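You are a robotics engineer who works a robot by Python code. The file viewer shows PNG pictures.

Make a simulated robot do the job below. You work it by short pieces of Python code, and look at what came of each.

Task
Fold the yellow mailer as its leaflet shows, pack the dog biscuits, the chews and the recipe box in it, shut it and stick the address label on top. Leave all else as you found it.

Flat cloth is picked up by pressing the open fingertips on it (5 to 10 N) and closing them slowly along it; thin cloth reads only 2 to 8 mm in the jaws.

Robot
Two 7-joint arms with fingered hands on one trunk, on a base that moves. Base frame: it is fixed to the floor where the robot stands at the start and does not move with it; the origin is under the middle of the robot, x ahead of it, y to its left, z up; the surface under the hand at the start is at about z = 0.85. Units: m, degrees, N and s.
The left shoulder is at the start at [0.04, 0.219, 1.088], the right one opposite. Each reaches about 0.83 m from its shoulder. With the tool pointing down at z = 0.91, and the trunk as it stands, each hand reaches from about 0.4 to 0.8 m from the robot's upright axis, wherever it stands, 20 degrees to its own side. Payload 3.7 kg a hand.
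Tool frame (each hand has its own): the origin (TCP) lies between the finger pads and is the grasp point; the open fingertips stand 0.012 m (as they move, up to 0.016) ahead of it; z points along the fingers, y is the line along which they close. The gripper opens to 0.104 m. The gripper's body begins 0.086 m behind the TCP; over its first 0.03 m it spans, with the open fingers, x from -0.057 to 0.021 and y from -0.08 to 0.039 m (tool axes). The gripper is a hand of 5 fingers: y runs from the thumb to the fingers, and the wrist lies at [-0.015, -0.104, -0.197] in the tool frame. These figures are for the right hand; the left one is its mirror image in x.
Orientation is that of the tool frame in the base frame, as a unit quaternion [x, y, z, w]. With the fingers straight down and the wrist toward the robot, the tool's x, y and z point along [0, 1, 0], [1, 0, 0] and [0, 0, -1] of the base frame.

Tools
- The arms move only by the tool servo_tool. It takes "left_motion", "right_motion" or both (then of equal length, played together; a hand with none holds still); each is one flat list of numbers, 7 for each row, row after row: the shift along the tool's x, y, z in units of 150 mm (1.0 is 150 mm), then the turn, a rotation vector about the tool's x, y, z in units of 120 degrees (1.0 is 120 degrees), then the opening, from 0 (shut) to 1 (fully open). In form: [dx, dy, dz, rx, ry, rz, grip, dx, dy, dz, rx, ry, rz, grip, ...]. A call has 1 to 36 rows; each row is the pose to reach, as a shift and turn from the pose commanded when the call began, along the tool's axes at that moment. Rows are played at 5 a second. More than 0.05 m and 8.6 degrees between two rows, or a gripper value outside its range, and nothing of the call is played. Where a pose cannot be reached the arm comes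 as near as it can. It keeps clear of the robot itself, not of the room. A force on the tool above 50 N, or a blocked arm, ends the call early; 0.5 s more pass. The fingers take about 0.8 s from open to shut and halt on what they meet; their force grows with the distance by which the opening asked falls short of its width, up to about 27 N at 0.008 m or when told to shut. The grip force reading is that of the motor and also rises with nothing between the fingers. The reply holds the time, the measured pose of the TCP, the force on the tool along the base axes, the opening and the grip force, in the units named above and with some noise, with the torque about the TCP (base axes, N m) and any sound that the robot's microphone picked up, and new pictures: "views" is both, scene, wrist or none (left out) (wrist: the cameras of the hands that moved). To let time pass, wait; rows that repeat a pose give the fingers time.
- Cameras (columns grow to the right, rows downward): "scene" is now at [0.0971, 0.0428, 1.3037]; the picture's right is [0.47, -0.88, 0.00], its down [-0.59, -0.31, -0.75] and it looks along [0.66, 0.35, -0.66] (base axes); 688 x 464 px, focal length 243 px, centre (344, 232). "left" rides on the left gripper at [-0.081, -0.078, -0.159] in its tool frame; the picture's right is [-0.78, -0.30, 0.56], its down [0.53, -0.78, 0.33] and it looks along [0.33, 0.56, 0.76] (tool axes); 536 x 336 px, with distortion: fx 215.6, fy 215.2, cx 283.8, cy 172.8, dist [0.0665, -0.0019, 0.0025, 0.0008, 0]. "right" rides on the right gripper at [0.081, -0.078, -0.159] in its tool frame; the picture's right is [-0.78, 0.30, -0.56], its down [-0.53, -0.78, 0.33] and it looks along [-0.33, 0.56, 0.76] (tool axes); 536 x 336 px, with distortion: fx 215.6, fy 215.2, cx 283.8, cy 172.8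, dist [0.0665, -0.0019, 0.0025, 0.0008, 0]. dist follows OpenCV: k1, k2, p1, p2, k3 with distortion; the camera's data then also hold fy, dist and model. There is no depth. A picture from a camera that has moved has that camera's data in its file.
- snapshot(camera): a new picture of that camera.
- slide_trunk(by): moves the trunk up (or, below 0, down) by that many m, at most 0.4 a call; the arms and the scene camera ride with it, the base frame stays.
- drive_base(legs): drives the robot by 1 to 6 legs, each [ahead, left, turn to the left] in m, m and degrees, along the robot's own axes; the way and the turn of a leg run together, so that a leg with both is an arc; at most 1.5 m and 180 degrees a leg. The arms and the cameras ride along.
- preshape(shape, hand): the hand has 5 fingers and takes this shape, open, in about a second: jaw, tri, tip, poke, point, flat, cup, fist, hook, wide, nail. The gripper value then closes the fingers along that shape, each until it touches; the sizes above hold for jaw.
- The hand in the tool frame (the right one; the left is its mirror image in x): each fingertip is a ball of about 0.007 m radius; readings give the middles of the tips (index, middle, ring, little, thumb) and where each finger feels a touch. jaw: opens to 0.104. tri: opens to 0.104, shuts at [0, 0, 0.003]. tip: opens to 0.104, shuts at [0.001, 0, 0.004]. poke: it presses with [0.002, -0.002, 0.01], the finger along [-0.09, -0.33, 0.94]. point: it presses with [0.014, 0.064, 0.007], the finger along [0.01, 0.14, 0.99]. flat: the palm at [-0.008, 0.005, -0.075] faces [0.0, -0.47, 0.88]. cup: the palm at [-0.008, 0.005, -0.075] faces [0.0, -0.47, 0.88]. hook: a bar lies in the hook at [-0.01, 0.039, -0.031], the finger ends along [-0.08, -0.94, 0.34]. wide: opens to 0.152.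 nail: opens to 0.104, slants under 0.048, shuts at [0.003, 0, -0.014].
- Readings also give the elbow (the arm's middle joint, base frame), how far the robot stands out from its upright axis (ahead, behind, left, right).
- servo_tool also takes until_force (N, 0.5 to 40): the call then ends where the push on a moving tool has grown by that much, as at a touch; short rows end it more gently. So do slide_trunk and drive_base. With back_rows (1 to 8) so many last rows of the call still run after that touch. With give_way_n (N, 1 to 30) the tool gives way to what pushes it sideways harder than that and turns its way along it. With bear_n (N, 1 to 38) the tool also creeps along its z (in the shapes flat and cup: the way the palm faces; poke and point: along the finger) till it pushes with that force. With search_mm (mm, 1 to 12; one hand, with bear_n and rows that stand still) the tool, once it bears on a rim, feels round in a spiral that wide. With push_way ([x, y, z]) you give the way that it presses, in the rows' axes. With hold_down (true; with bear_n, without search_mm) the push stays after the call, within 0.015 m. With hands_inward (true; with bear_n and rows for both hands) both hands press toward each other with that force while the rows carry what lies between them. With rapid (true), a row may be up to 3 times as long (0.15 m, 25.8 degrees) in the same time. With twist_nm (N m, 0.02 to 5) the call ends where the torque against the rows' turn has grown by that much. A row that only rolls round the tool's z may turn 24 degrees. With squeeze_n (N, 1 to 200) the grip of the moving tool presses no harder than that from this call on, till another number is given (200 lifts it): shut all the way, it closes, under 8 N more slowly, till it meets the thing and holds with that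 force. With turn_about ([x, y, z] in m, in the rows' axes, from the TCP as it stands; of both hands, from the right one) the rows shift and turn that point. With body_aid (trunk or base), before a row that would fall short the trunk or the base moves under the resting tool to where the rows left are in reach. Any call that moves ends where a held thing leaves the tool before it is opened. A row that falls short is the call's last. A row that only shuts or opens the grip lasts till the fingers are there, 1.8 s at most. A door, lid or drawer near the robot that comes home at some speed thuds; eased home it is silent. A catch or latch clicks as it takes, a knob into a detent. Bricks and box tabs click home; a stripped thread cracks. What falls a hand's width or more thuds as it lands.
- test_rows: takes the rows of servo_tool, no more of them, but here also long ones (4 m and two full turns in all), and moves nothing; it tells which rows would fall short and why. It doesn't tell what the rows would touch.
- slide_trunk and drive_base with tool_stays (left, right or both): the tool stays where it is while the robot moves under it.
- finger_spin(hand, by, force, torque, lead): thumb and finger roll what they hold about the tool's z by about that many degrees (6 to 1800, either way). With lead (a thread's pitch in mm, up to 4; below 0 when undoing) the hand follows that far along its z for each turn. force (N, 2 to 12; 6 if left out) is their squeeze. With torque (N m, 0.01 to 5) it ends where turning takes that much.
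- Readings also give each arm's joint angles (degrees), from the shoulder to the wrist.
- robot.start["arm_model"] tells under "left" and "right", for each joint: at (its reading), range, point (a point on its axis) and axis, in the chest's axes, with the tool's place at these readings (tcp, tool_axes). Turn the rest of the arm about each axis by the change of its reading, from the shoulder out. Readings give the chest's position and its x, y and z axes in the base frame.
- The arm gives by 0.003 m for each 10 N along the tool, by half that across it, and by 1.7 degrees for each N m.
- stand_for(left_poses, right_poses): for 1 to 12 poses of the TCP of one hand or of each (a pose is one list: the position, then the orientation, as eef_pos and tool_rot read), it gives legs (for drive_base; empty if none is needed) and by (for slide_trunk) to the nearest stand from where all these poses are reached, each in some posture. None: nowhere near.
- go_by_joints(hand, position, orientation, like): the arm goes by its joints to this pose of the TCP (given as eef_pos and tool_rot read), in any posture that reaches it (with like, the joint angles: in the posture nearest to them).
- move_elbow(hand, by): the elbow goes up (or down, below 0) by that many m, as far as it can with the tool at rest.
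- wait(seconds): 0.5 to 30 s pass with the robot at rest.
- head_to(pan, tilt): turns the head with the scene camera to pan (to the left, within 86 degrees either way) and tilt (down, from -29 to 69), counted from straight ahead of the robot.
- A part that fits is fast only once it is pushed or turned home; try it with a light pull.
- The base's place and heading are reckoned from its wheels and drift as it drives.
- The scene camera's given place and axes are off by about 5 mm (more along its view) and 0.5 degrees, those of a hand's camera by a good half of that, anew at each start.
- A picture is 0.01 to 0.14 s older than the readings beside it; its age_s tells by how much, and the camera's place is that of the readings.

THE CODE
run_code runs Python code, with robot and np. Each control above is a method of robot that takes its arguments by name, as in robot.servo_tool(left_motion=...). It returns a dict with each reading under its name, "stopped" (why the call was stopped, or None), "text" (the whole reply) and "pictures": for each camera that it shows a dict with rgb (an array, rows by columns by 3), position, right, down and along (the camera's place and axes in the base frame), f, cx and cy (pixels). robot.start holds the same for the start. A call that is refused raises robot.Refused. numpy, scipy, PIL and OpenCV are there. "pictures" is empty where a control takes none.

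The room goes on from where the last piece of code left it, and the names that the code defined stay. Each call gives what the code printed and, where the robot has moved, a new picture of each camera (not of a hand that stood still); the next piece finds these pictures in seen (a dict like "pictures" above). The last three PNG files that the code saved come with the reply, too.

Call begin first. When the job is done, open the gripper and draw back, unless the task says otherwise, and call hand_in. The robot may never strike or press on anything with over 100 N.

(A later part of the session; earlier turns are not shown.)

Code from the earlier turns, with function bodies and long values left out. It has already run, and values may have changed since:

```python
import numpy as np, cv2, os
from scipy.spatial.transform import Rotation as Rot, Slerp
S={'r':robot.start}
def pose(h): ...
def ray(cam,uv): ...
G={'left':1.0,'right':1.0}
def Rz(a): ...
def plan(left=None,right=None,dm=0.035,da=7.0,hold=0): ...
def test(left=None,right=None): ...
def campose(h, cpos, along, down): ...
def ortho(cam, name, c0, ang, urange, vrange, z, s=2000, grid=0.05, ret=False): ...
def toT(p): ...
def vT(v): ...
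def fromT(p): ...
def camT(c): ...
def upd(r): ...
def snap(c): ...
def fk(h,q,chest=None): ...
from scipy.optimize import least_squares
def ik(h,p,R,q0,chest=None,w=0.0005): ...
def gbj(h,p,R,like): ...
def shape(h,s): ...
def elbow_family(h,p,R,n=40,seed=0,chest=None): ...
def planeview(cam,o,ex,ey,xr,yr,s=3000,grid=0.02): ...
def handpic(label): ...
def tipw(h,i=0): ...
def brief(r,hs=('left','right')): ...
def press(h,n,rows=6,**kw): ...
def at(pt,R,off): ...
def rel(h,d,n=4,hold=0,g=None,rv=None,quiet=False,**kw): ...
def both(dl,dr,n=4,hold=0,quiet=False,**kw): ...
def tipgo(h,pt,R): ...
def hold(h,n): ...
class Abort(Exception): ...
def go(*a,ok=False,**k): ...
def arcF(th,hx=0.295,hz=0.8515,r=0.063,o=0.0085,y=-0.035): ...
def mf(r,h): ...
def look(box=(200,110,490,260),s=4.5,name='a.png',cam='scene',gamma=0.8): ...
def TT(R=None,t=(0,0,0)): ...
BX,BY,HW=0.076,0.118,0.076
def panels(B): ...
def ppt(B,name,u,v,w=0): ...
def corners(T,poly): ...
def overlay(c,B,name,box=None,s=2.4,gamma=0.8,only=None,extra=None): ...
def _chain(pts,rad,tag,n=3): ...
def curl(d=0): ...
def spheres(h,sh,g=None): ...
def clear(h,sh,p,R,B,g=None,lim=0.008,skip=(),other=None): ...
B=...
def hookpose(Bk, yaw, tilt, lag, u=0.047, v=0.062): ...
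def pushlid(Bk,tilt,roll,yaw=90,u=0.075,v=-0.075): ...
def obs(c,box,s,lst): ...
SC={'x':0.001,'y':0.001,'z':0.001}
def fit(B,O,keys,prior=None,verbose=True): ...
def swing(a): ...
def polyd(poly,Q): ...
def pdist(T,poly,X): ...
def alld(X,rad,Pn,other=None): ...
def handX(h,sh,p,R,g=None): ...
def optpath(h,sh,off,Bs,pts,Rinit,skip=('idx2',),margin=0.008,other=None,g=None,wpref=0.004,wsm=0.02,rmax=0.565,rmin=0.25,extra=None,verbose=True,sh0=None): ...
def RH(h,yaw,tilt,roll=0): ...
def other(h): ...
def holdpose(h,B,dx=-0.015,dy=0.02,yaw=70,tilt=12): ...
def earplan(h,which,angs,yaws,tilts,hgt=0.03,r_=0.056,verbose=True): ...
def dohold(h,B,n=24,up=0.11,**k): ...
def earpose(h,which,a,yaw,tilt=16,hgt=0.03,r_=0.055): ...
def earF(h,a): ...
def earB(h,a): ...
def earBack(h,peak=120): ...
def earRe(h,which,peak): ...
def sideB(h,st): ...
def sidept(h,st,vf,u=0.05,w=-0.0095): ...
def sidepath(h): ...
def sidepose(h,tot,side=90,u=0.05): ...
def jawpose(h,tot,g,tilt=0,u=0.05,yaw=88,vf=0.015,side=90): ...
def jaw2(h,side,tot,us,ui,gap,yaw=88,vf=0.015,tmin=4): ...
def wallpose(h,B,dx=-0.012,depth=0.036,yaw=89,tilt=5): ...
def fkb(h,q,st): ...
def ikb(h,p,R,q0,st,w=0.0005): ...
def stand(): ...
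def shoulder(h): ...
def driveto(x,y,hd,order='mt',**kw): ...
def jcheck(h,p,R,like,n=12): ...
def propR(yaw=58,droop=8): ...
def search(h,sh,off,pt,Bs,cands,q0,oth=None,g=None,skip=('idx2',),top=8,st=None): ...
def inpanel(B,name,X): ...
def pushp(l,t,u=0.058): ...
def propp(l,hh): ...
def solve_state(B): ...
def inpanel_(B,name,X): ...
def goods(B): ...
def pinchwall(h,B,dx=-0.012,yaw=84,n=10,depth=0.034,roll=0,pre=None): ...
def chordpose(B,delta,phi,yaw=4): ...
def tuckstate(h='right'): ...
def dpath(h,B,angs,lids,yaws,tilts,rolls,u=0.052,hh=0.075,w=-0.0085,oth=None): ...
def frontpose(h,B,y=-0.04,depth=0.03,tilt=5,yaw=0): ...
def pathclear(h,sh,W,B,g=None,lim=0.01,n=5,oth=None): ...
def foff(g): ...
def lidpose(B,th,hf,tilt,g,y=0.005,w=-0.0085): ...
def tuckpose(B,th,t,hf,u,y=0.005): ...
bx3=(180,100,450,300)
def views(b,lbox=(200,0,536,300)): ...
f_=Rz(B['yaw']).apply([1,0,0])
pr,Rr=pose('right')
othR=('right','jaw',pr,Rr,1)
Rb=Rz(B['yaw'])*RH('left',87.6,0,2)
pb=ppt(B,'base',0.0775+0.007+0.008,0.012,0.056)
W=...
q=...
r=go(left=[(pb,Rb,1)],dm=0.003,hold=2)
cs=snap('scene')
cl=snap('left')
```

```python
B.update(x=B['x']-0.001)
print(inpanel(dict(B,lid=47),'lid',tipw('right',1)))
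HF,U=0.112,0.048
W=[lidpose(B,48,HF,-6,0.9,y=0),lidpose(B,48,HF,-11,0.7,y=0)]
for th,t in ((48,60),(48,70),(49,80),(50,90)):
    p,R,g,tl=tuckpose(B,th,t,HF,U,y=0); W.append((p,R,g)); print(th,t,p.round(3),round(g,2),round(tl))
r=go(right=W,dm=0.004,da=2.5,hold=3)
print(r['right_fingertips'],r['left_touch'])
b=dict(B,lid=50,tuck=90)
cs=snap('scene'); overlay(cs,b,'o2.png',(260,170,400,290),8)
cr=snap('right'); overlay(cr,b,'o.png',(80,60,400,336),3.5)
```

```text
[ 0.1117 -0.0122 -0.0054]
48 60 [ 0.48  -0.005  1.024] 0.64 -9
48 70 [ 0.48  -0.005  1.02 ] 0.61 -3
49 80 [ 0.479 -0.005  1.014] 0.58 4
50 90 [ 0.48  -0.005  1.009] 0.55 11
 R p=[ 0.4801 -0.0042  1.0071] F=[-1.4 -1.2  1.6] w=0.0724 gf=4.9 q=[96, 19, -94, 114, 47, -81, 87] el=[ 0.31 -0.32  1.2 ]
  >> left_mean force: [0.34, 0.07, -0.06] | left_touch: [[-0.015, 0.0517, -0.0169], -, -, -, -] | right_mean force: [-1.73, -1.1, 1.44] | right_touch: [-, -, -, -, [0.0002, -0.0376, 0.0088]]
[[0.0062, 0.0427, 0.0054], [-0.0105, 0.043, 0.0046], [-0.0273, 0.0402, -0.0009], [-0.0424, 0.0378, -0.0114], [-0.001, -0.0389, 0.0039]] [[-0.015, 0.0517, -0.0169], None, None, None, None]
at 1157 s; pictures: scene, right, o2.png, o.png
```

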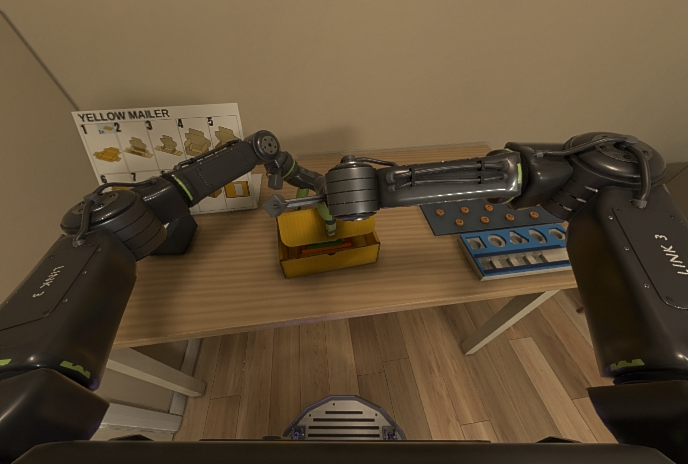

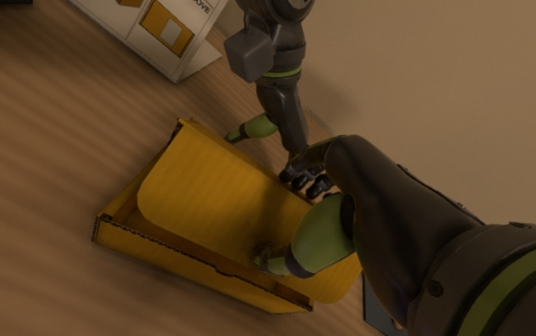

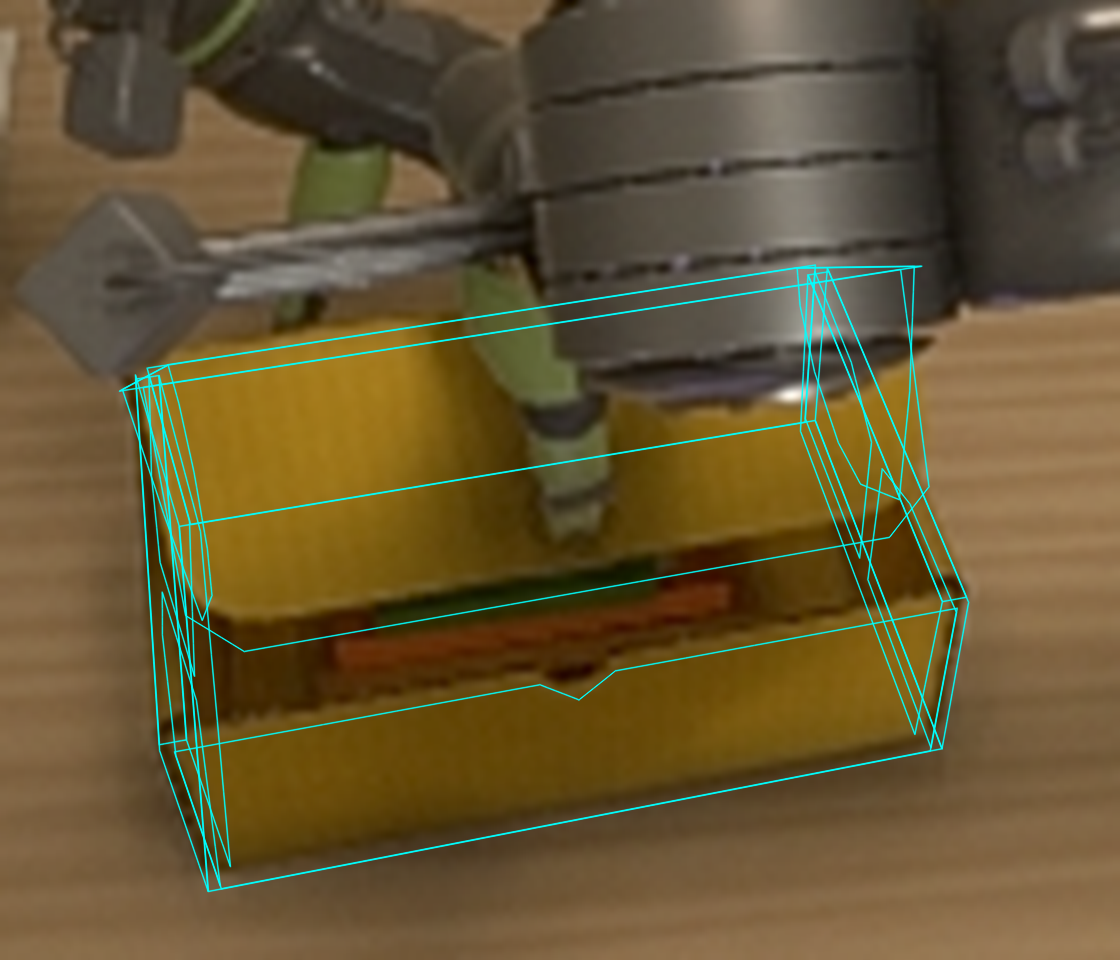

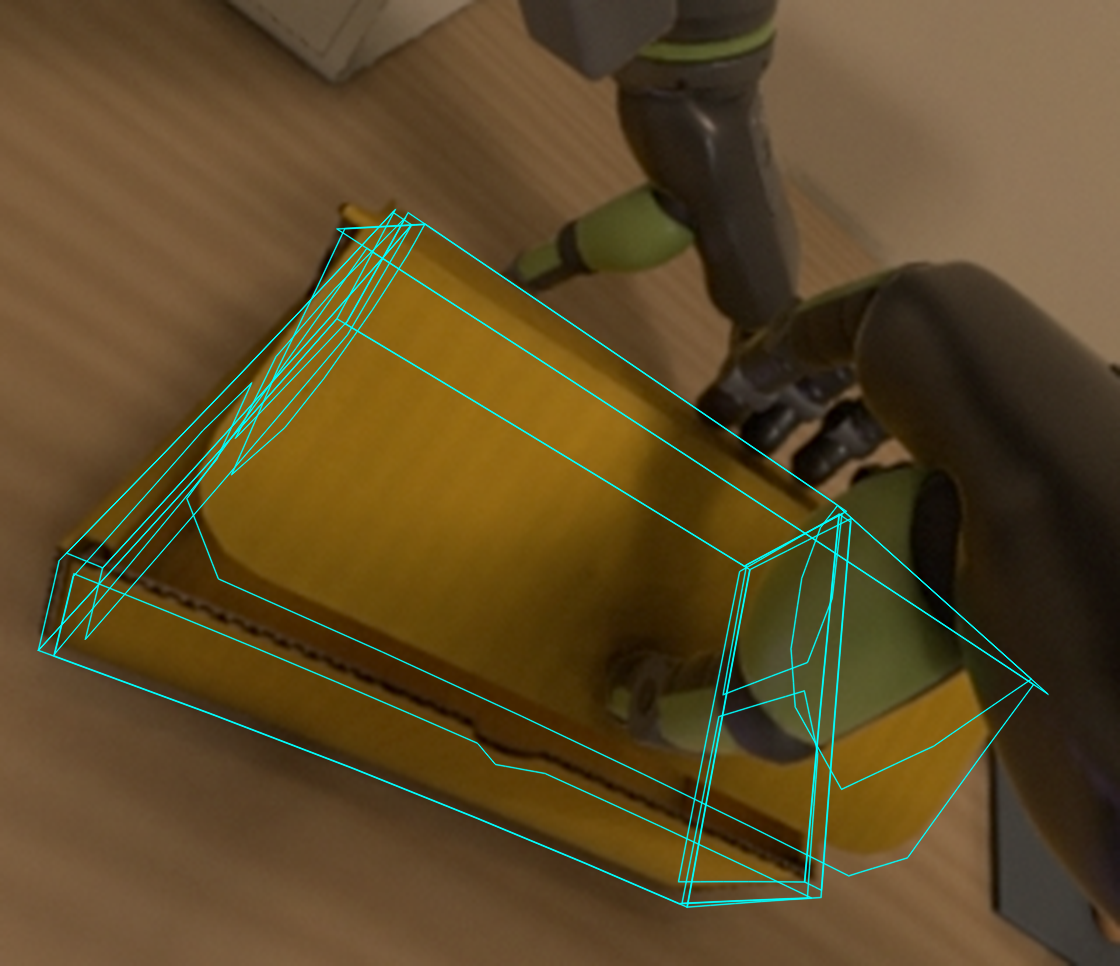

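```python
def fit2(B,O,keys,extra,verbose=True):
    x0=np.array([B[k]/SC.get(k,1) for k in keys])
    def mk(x): return dict(B,**{k:float(v*SC.get(k,1)) for k,v in zip(keys,x)})
    def f(x):
        b=mk(x); Pn=panels(b); r=[]
        for c,n,u,v,px in O:
            X=(Pn[n][0]@[u,v,0,1])[:3]; d=ray(c,px)[0]; w=X-c['position']; r+=list((w-d*(w@d))*1000)
        for n,X,w0 in extra: r.append(((np.linalg.inv(Pn[n][0])@np.r_[X,1])[2]-w0)*1500)
        return np.r_[r,(x-x0)*0.03]
    s=least_squares(f,x0); Bn=mk(s.x); res=f(s.x)
    if verbose: print({k:round(Bn[k],4 if k in SC else 1) for k in keys},'res',np.linalg.norm(res[:3*len(O)].reshape(-1,3),axis=1).round(1),res[3*len(O):3*len(O)+len(extra)].round(1))
    return Bn
def tipgap(b):
    X=ppt(b,'tuck',0.072,0,-0.0015); return inpanel(b,'front',X)
O=obs(cs,(260,170,400,290),8,[('front',HW-.011,0,(580,680)),('sR',HW,-BX,(962,578)),('sL',HW,BX,(160,722)),('sL',0,BX,(212,872)),('sR',0,-BX,(938,730)),('tuck',.072,.084,(250,618))])
O+=obs(cr,(80,60,400,336),3.5,[('lid',.148,.107,(343,206)),('sL',HW,BX,(56,548)),('front',HW-.011,0,(505,752)),('tuck',.072,.084,(245,565))])
B1=fit2(dict(B,lid=48,tuck=88),O,['x','y','yaw','lid','tuck'],[('tuck',tipw('right',4),-0.0085)])
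print(inpanel(B1,'tuck',tipw('right',4)),inpanel(B1,'lid',tipw('right',1)),'tip',tipgap(B1))
pl,Rl=pose('left'); print(inpanel(B1,'back',pl+Rl.apply(S['r']['left_touch'][0])) if S['r']['left_touch'][0] else None)
```

```text
{'x': 0.5233, 'y': -0.0008, 'yaw': 5.7, 'lid': 48.8, 'tuck': 83.8} res [1.6 1.5 3.8 2.  0.9 2.3 3.  3.7 2.7 1.7] [-0.1]
[ 0.0574 -0.0001 -0.0086] [ 0.1125 -0.0097 -0.0086] tip [ 0.1299  0.     -0.0089]
[ 0.0726 -0.0415  0.0035]
at 1157 s; pictures: none, as the robot has not moved
```

```python
B.update(B1); B['x']-=0.002
def tp2(B,th,t,u,gap,toff,y=0.0):
    # thumb tip (tool offset toff) on tuck at u; fingers (gap further along y) on lid
    b=dict(B,lid=th,tuck=t); Pt=ppt(b,'tuck',u,y,-0.0085)
    hs=np.linspace(0.05,0.145,400); d=np.array([np.linalg.norm(ppt(b,'lid',0,y,-0.0085)+(ppt(b,'lid',1,y,-0.0085)-ppt(b,'lid',0,y,-0.0085))*h_-Pt) for h_ in (hs[0],)])
    A=ppt(b,'lid',0,y,-0.0085); e=ppt(b,'lid',1,y,-0.0085)-A; s=(Pt-A)@e; n2=np.sum((Pt-A)**2)-s*s; hf=s-np.sqrt(max(gap*gap-n2,0)); Pf=A+e*hf
    d=Rz(-B['yaw']).apply(Pf-Pt); tilt=np.degrees(np.arctan2(d[2],d[0])); R=Rz(B['yaw'])*RH('right',0,tilt)
    return at(Pt,R,toff),R,hf,tilt
p,R,hf,tl=tp2(B,48.8,83.8,0.0574,0.0816,[-0.001,-0.0389,0.0039]); print(p,pose('right')[0],hf,tl)
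W=[]
for th,t,g,gap in ((51,93,0.50,0.078),(53,101,0.46,0.075),(55,108,0.43,0.073)):
    p,R,hf,tl=tp2(B,th,t,0.0574,gap,[-0.001,-gap/2+0.002,0.004]); W.append((p,R,g)); print(th,t,p.round(3),round(hf,3),round(tl))
r=go(right=W,dm=0.003,da=2,hold=3)
print(r['right_fingertips'],r['left_touch'])
b=dict(B,lid=55,tuck=108)
cs=snap('scene'); overlay(cs,b,'o2.png',(260,170,400,290),8)
cr=snap('right'); overlay(cr,b,'o.png',(80,60,400,336),3.5)
```

```text
[ 0.4782 -0.004   1.0069] [ 0.4801 -0.0042  1.0071] 0.11285567480810343 10.194747965317378
51 93 [ 0.478 -0.004  0.998] 0.112 18
53 101 [ 0.479 -0.004  0.991] 0.111 24
55 108 [ 0.482 -0.004  0.983] 0.107 28
 R p=[ 0.4802 -0.0047  0.9845] F=[-3.1 -0.6  3.6] w=0.0465 gf=4.9 q=[92, 19, -103, 122, 18, -86, 101] el=[ 0.31 -0.32  1.17]
  >> left_mean force: [2.37, 0.41, 0.03] | left_touch: [[-0.0143, 0.0527, -0.0168], -, -, -, [-0.0096, -0.0548, -0.0198]] | right_mean force: [-3.32, -1.22, 3.3] | right_touch: [[0.0053, 0.0261, 0.0069], [-0.0113, 0.0258, 0.0065], -, -, [0.0007, -0.0263, 0.0073]]
[[0.0053, 0.0314, 0.0044], [-0.0109, 0.0319, 0.0037], [-0.0279, 0.0301, 0.0005], [-0.0433, 0.0289, -0.013], [-0.0002, -0.0311, 0.0036]] [[-0.0143, 0.0527, -0.0168], None, None, None, [-0.0096, -0.0548, -0.0198]]
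at 1160 s; pictures: scene, right, o2.png, o.png
```

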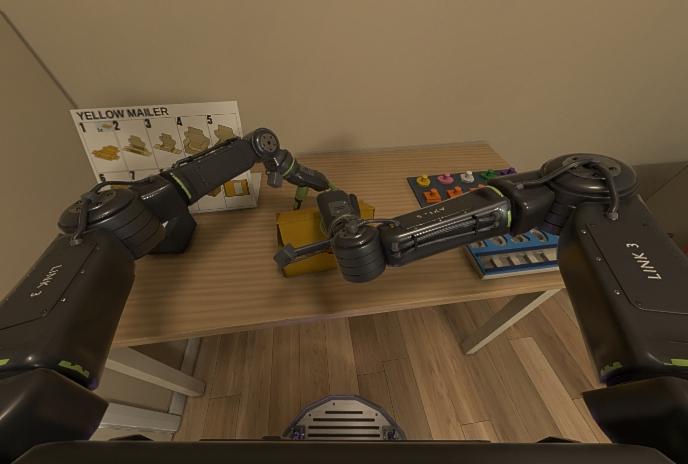

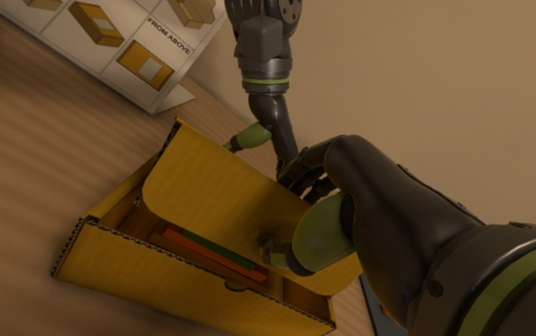

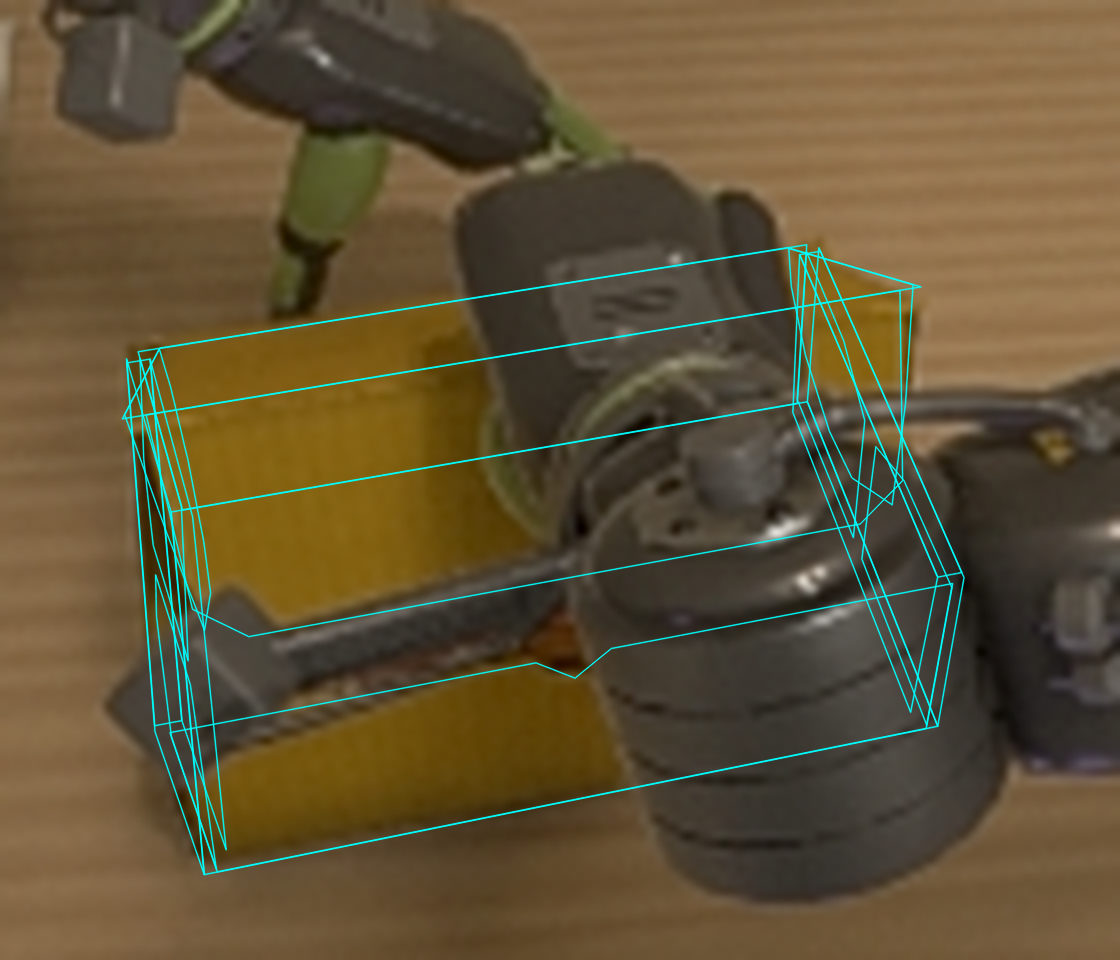

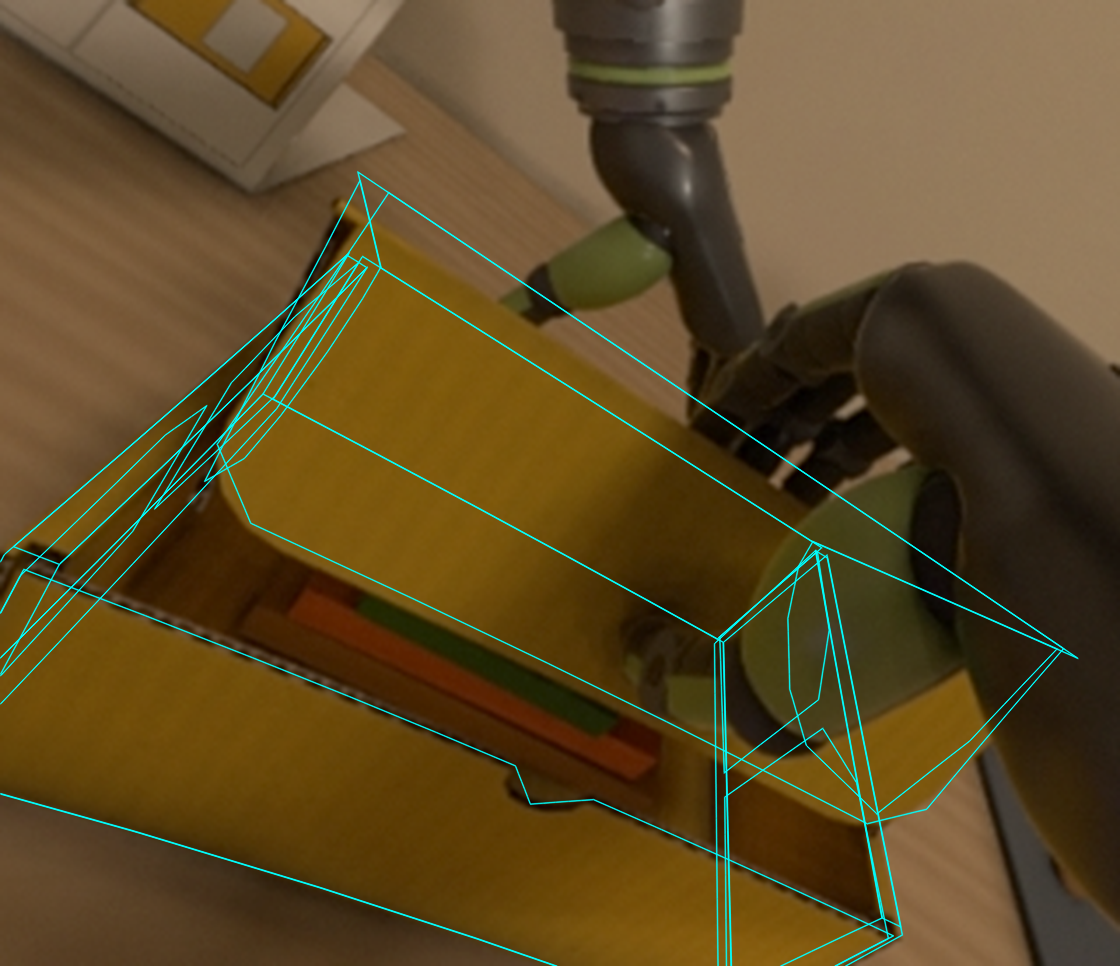

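```python
O=obs(cs,(260,170,400,290),8,[('sL',0,BX,(208,864)),('lid',.148,.107,(122,424)),('lid',.148,-.107,(920,300)),('sL',HW,-BX,(133,348))])
O+=obs(cr,(80,60,400,336),3.5,[('lid',.148,.107,(337,204)),('sL',HW,BX,(2,546)),('front',HW-.011,0,(540,808)),('tuck',.072,.084,(262,540)),('sR',HW,-BX,(900,936))])
B1=fit2(dict(B,lid=57,tuck=104),O,['x','y','yaw','lid','tuck'],[('tuck',tipw('right',4),-0.0085),('lid',tipw('right',1),-0.0085)])
def Lof(b): return np.linalg.norm(ppt(b,'tuck',0.072,0,-0.0015)-ppt(b,'lid',0,0,0))
print(inpanel(B1,'tuck',tipw('right',4)),inpanel(B1,'lid',tipw('right',1)),'tip',tipgap(B1),'L',Lof(B1))
cr2=look((40,100,360,336),3.7,'c.png',cam='right',gamma=0.65)
```

```text
{'x': 0.5223, 'y': -0.0017, 'yaw': 4.9, 'lid': 57.2, 'tuck': 107.4} res [1.7 2.8 2.6 1.5 2.5 1.7 2.9 1.1 0.7] [-0.5  2.8]
[ 0.0488  0.0001 -0.0088] [ 0.1123 -0.0099 -0.0067] tip [ 0.0905 -0.      0.0102] L 0.14534695124253955
at 1160 s; pictures: c.png
```

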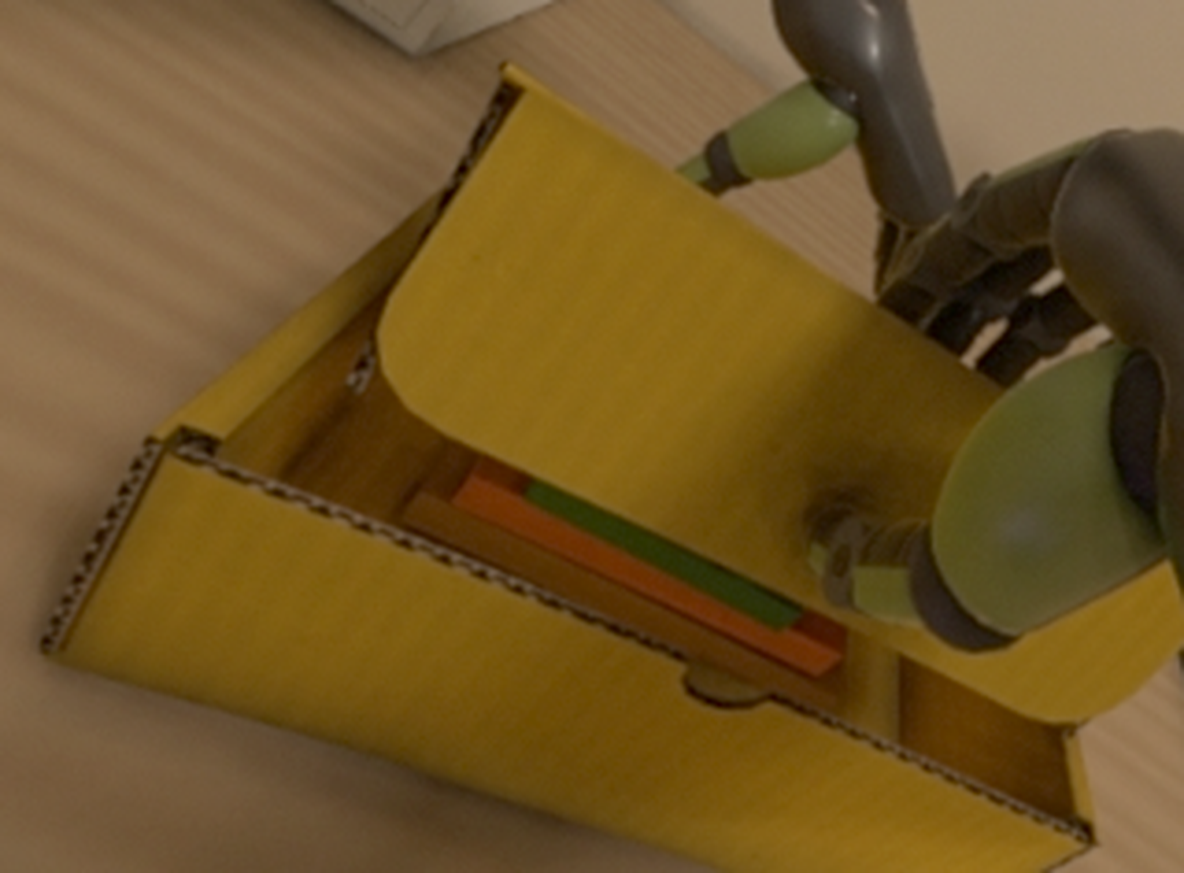

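```python
B.update(B1)
pr,Rr=pose('right'); H=ppt(B,'lid',0,0,0); ax=Rz(B['yaw']).apply([0,-1,0])
def swing(p,R,a):
    Q=Rot.from_rotvec(ax*np.radians(a)); return H+Q.apply(p-H),Q*R
W=[(*swing(pr,Rr,a),G['right']) for a in (5,10)]
print(W[-1][0],pr)
r=go(right=W,dm=0.003,da=2,hold=3,until_force=5)
b=dict(B,lid=B['lid']+10)
cr=snap('right'); overlay(cr,b,'o.png',(40,100,360,336),3.7,gamma=0.65); cr2=look((40,100,360,336),3.7,'c.png',cam='right',gamma=0.65)
```

```text
[ 0.4723 -0.0054  0.9629] [ 0.4802 -0.0047  0.9845]
 R p=[ 0.4735 -0.0051  0.9623] F=[-2.3 -0.1  2.9] w=0.046 gf=2.9 q=[86, 18, -111, 124, -1, -92, 106] el=[ 0.3  -0.32  1.14]
  >> left_mean force: [2.17, 0.42, 0.17] | left_touch: [[-0.0142, 0.0514, -0.0167], -, -, -, [-0.0102, -0.0558, -0.0212]] | right_mean force: [-2.53, -0.7, 1.93] | right_touch: [-, [-0.0115, 0.0248, 0.0065], [-0.0281, 0.0229, 0.0032], -, [-0.0006, -0.0268, 0.0072]]
at 1163 s; pictures: scene, right, left, o.png, c.png
```

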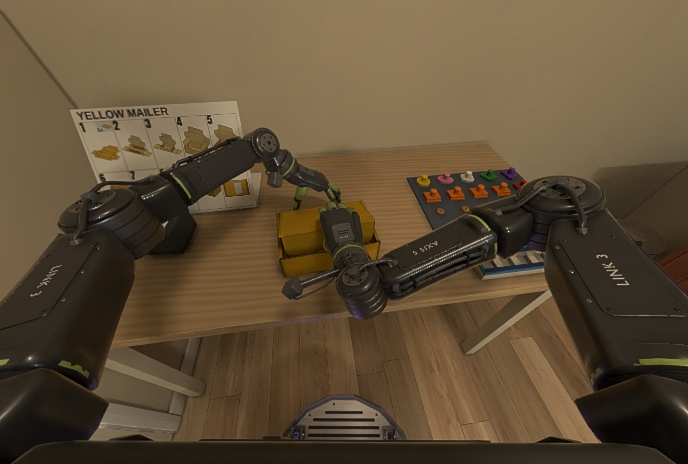

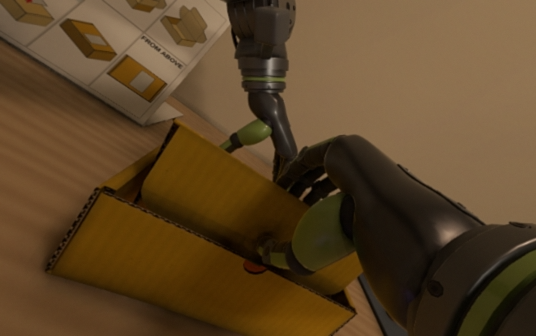

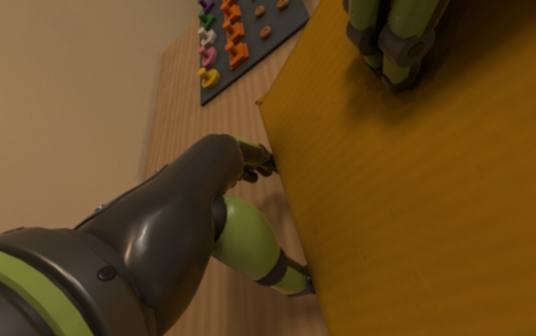

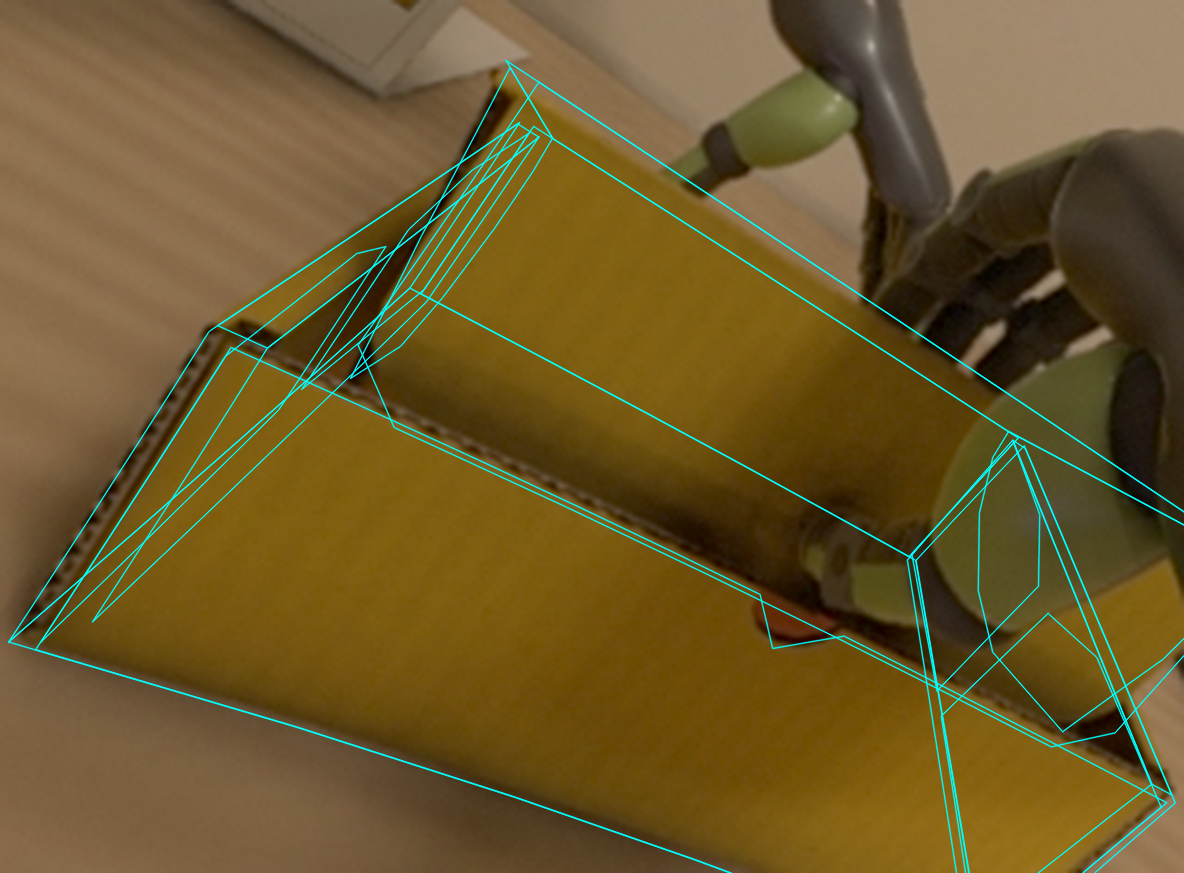

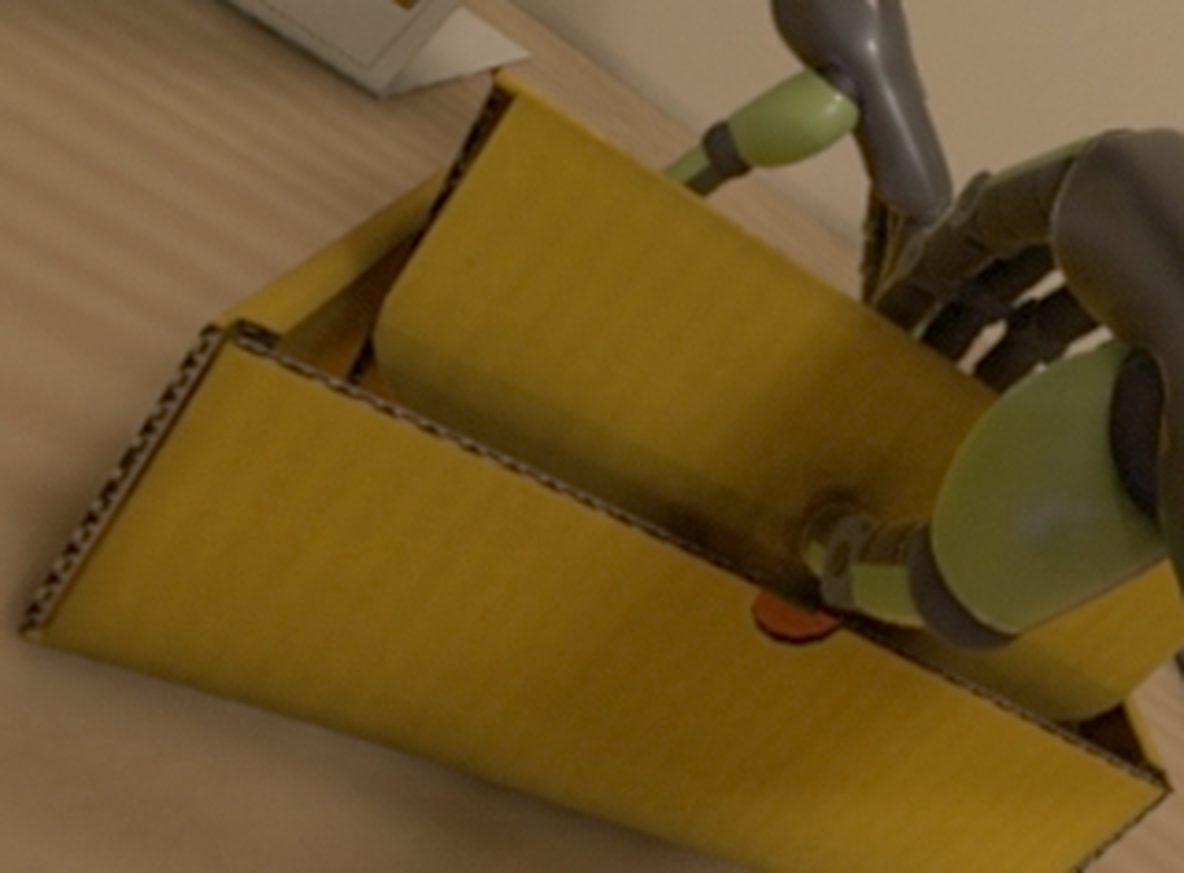

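```python
pr,Rr=pose('right'); f_=Rz(B['yaw']).apply([1,0,0])
p2,_=swing(pr,Rr,3.2)
r=go(right=[(p2,Rr,G['right'])],dm=0.002,hold=2,until_force=4)
Pf=tipw('right',1); b=dict(B,lid=70.4); print(inpanel(b,'lid',Pf),r['right_fingertips'])
Pf0=Pf-Rz(B['yaw']).apply([0,-0.011,0])
W=[]
for tl,g,dz in ((33,0.5,-0.001),(27,0.58,-0.003),(20,0.65,-0.004)):
    R=Rz(B['yaw'])*RH('right',0,tl); W.append((at(Pf0+[0,0,dz],R,foff(g)),R,g))
r=go(right=W,dm=0.003,da=2,hold=3)
cr2=look((40,100,360,336),3.7,'c.png',cam='right',gamma=0.65)
```

```text
R p=[ 0.4719 -0.0044  0.955 ] F=[-2.8 -1.6  2.3] w=0.0438 gf=1.3 q=[86, 17, -112, 124, -1, -92, 108] el=[ 0.31 -0.31  1.14]
  >> left_mean force: [2.56, 0.5, 0.41] | left_touch: [[-0.0143, 0.047, -0.0165], -, -, -, -] | right_mean force: [-2.19, -1.2, 2.54] | right_touch: [[0.0065, 0.0254, 0.0069], [-0.0108, 0.0235, 0.0067], [-0.0271, 0.022, 0.0039], -, [-0.0003, -0.0246, 0.0074]]
[ 0.1101 -0.0095 -0.0041] [[0.0062, 0.03, 0.0043], [-0.0114, 0.0304, 0.0038], [-0.028, 0.0274, 0.0], [-0.0415, 0.0274, -0.0125], [-0.0002, -0.0311, 0.0036]]
 R p=[ 0.4587 -0.0073  0.9593] F=[0.1 0.4 1.6] w=0.0664 gf=0.1 q=[90, 19, -101, 123, 27, -86, 99] el=[ 0.3  -0.33  1.16]
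  >> left_mean force: [0.4, -0.17, 0.03] | left_touch: [[-0.0151, 0.0477, -0.0171], -, -, -, -] | right_mean force: [0.22, 0.1, 0.97] | right_touch: [[0.0057, 0.0368, 0.0087], [-0.0131, 0.0391, 0.01], -, -, -]
at 1169 s; pictures: scene, right, left, c.png
```

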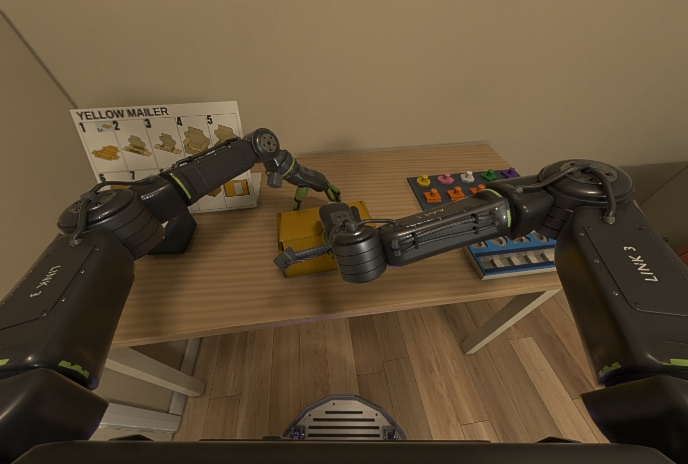

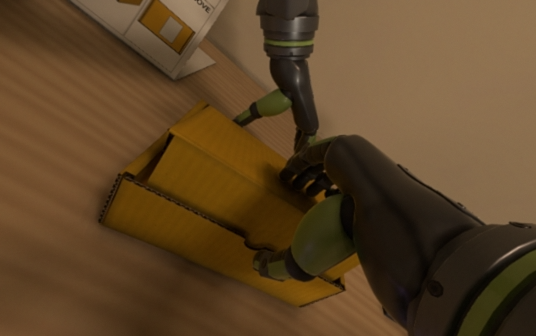

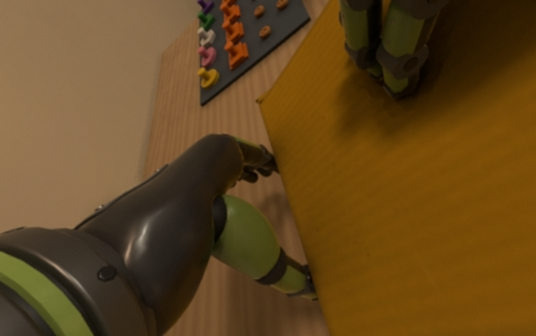

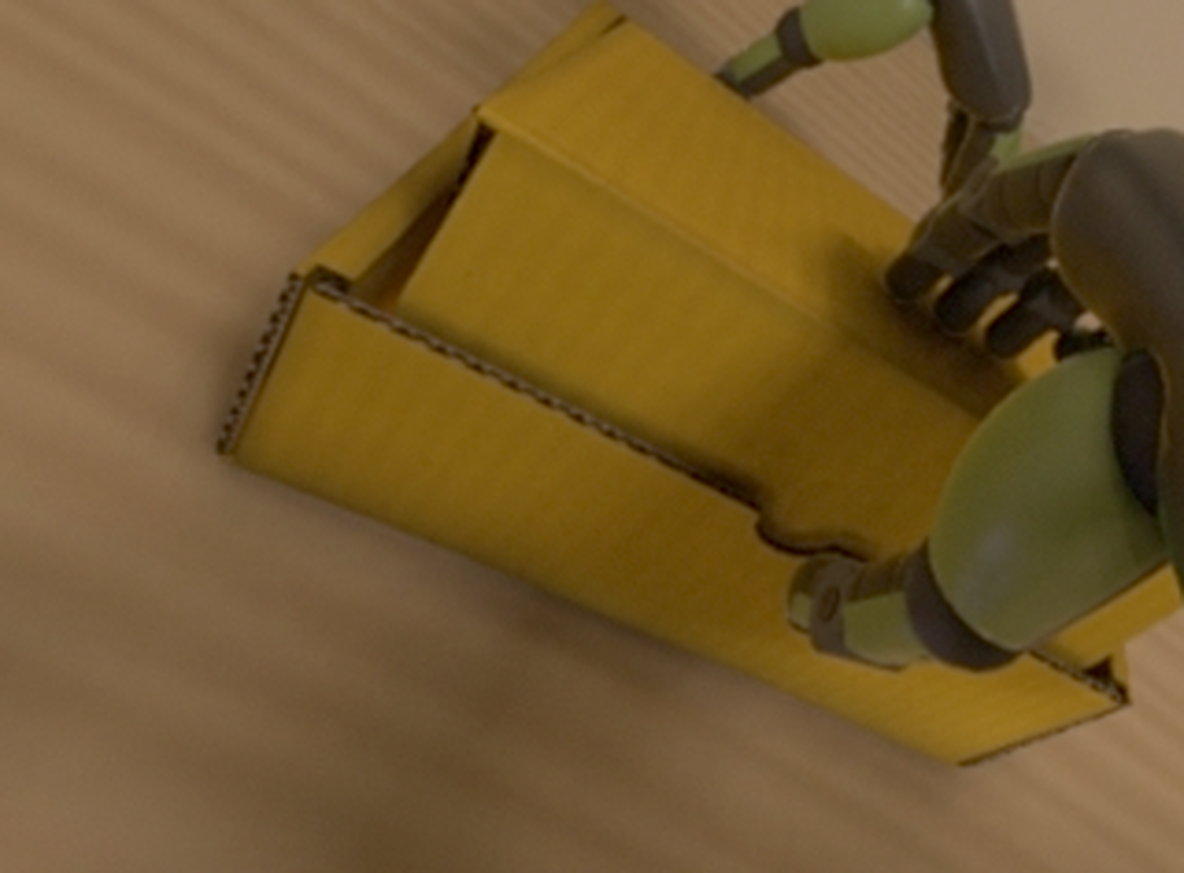

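```python
W=[lidpose(B,th,0.114,tl,0.72,y=0) for th,tl in ((76,18),(82,16),(87,15))]
r=go(right=W,dm=0.003,da=2,hold=2,until_force=6)
print(inpanel(dict(B,lid=90),'lid',tipw('right',1)))
cr2=look((40,60,400,336),3.3,'c.png',cam='right',gamma=0.65)
```

```text
R p=[ 0.442  -0.007   0.9392] F=[ 0.6 -0.1  0.7] w=0.0743 gf=0.1 q=[88, 19, -102, 123, 30, -86, 99] el=[ 0.3  -0.32  1.16]
  >> left_mean force: [-0.01, 0.05, -0.2] | right_mean force: [0.32, -0.12, 1.11] | right_touch: [-, [-0.0099, 0.0426, 0.0115], -, -, -]
[ 0.1152 -0.0097 -0.0167]
at 1174 s; pictures: scene, right, c.png
```

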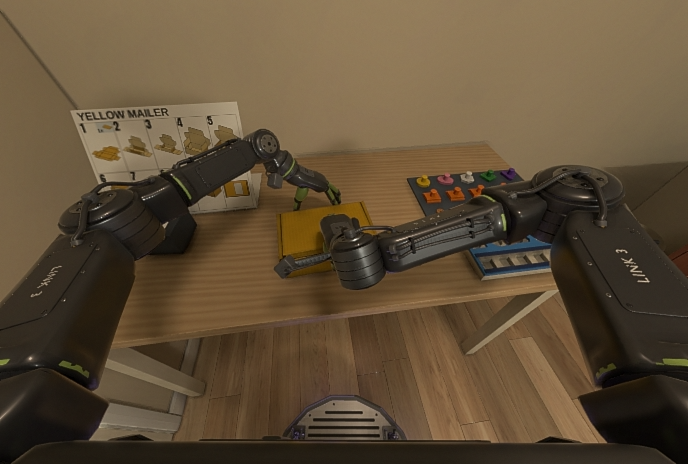

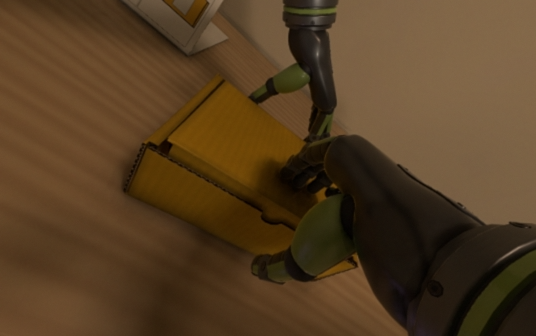

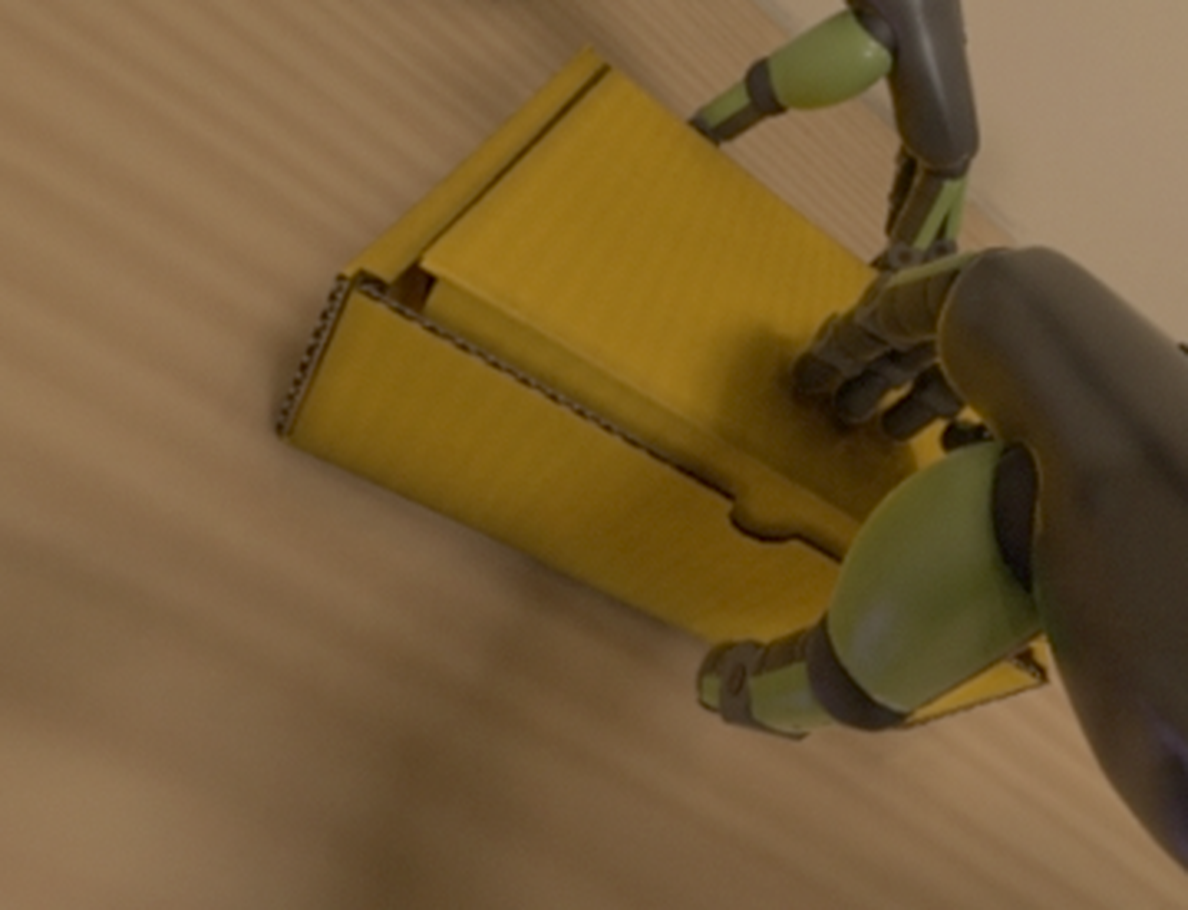

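```python
r=rel('right',[0,0,-0.016],n=16,hold=2,until_force=5)
print(inpanel(dict(B,lid=90),'lid',tipw('right',1)))
print([l for l in r['text'].split('\n') if 'sound' in l or 'click' in l])
cr2=look((40,60,400,336),3.3,'c.png',cam='right',gamma=0.65)
```

```text
R p=[ 0.4423 -0.0071  0.9267] F=[-0.9  0.4  0.9] w=0.0748 gf=0.1 q=[87, 18, -103, 122, 26, -86, 100] el=[ 0.3  -0.32  1.15]
  >> left_mean force: [0.21, 0.0, -0.04] | right_mean force: [-0.77, -0.66, 5.38] | right_touch: [-, [-0.0095, 0.0449, 0.0133], -, -, -]
  STOP stopped in row 18 (right hand): the force on the tool changed by as much as was asked; the commanded pose now lies on the row's line, as far along as 
[ 0.1134 -0.01   -0.0042]
[]
at 1180 s; pictures: scene, right, c.png
```

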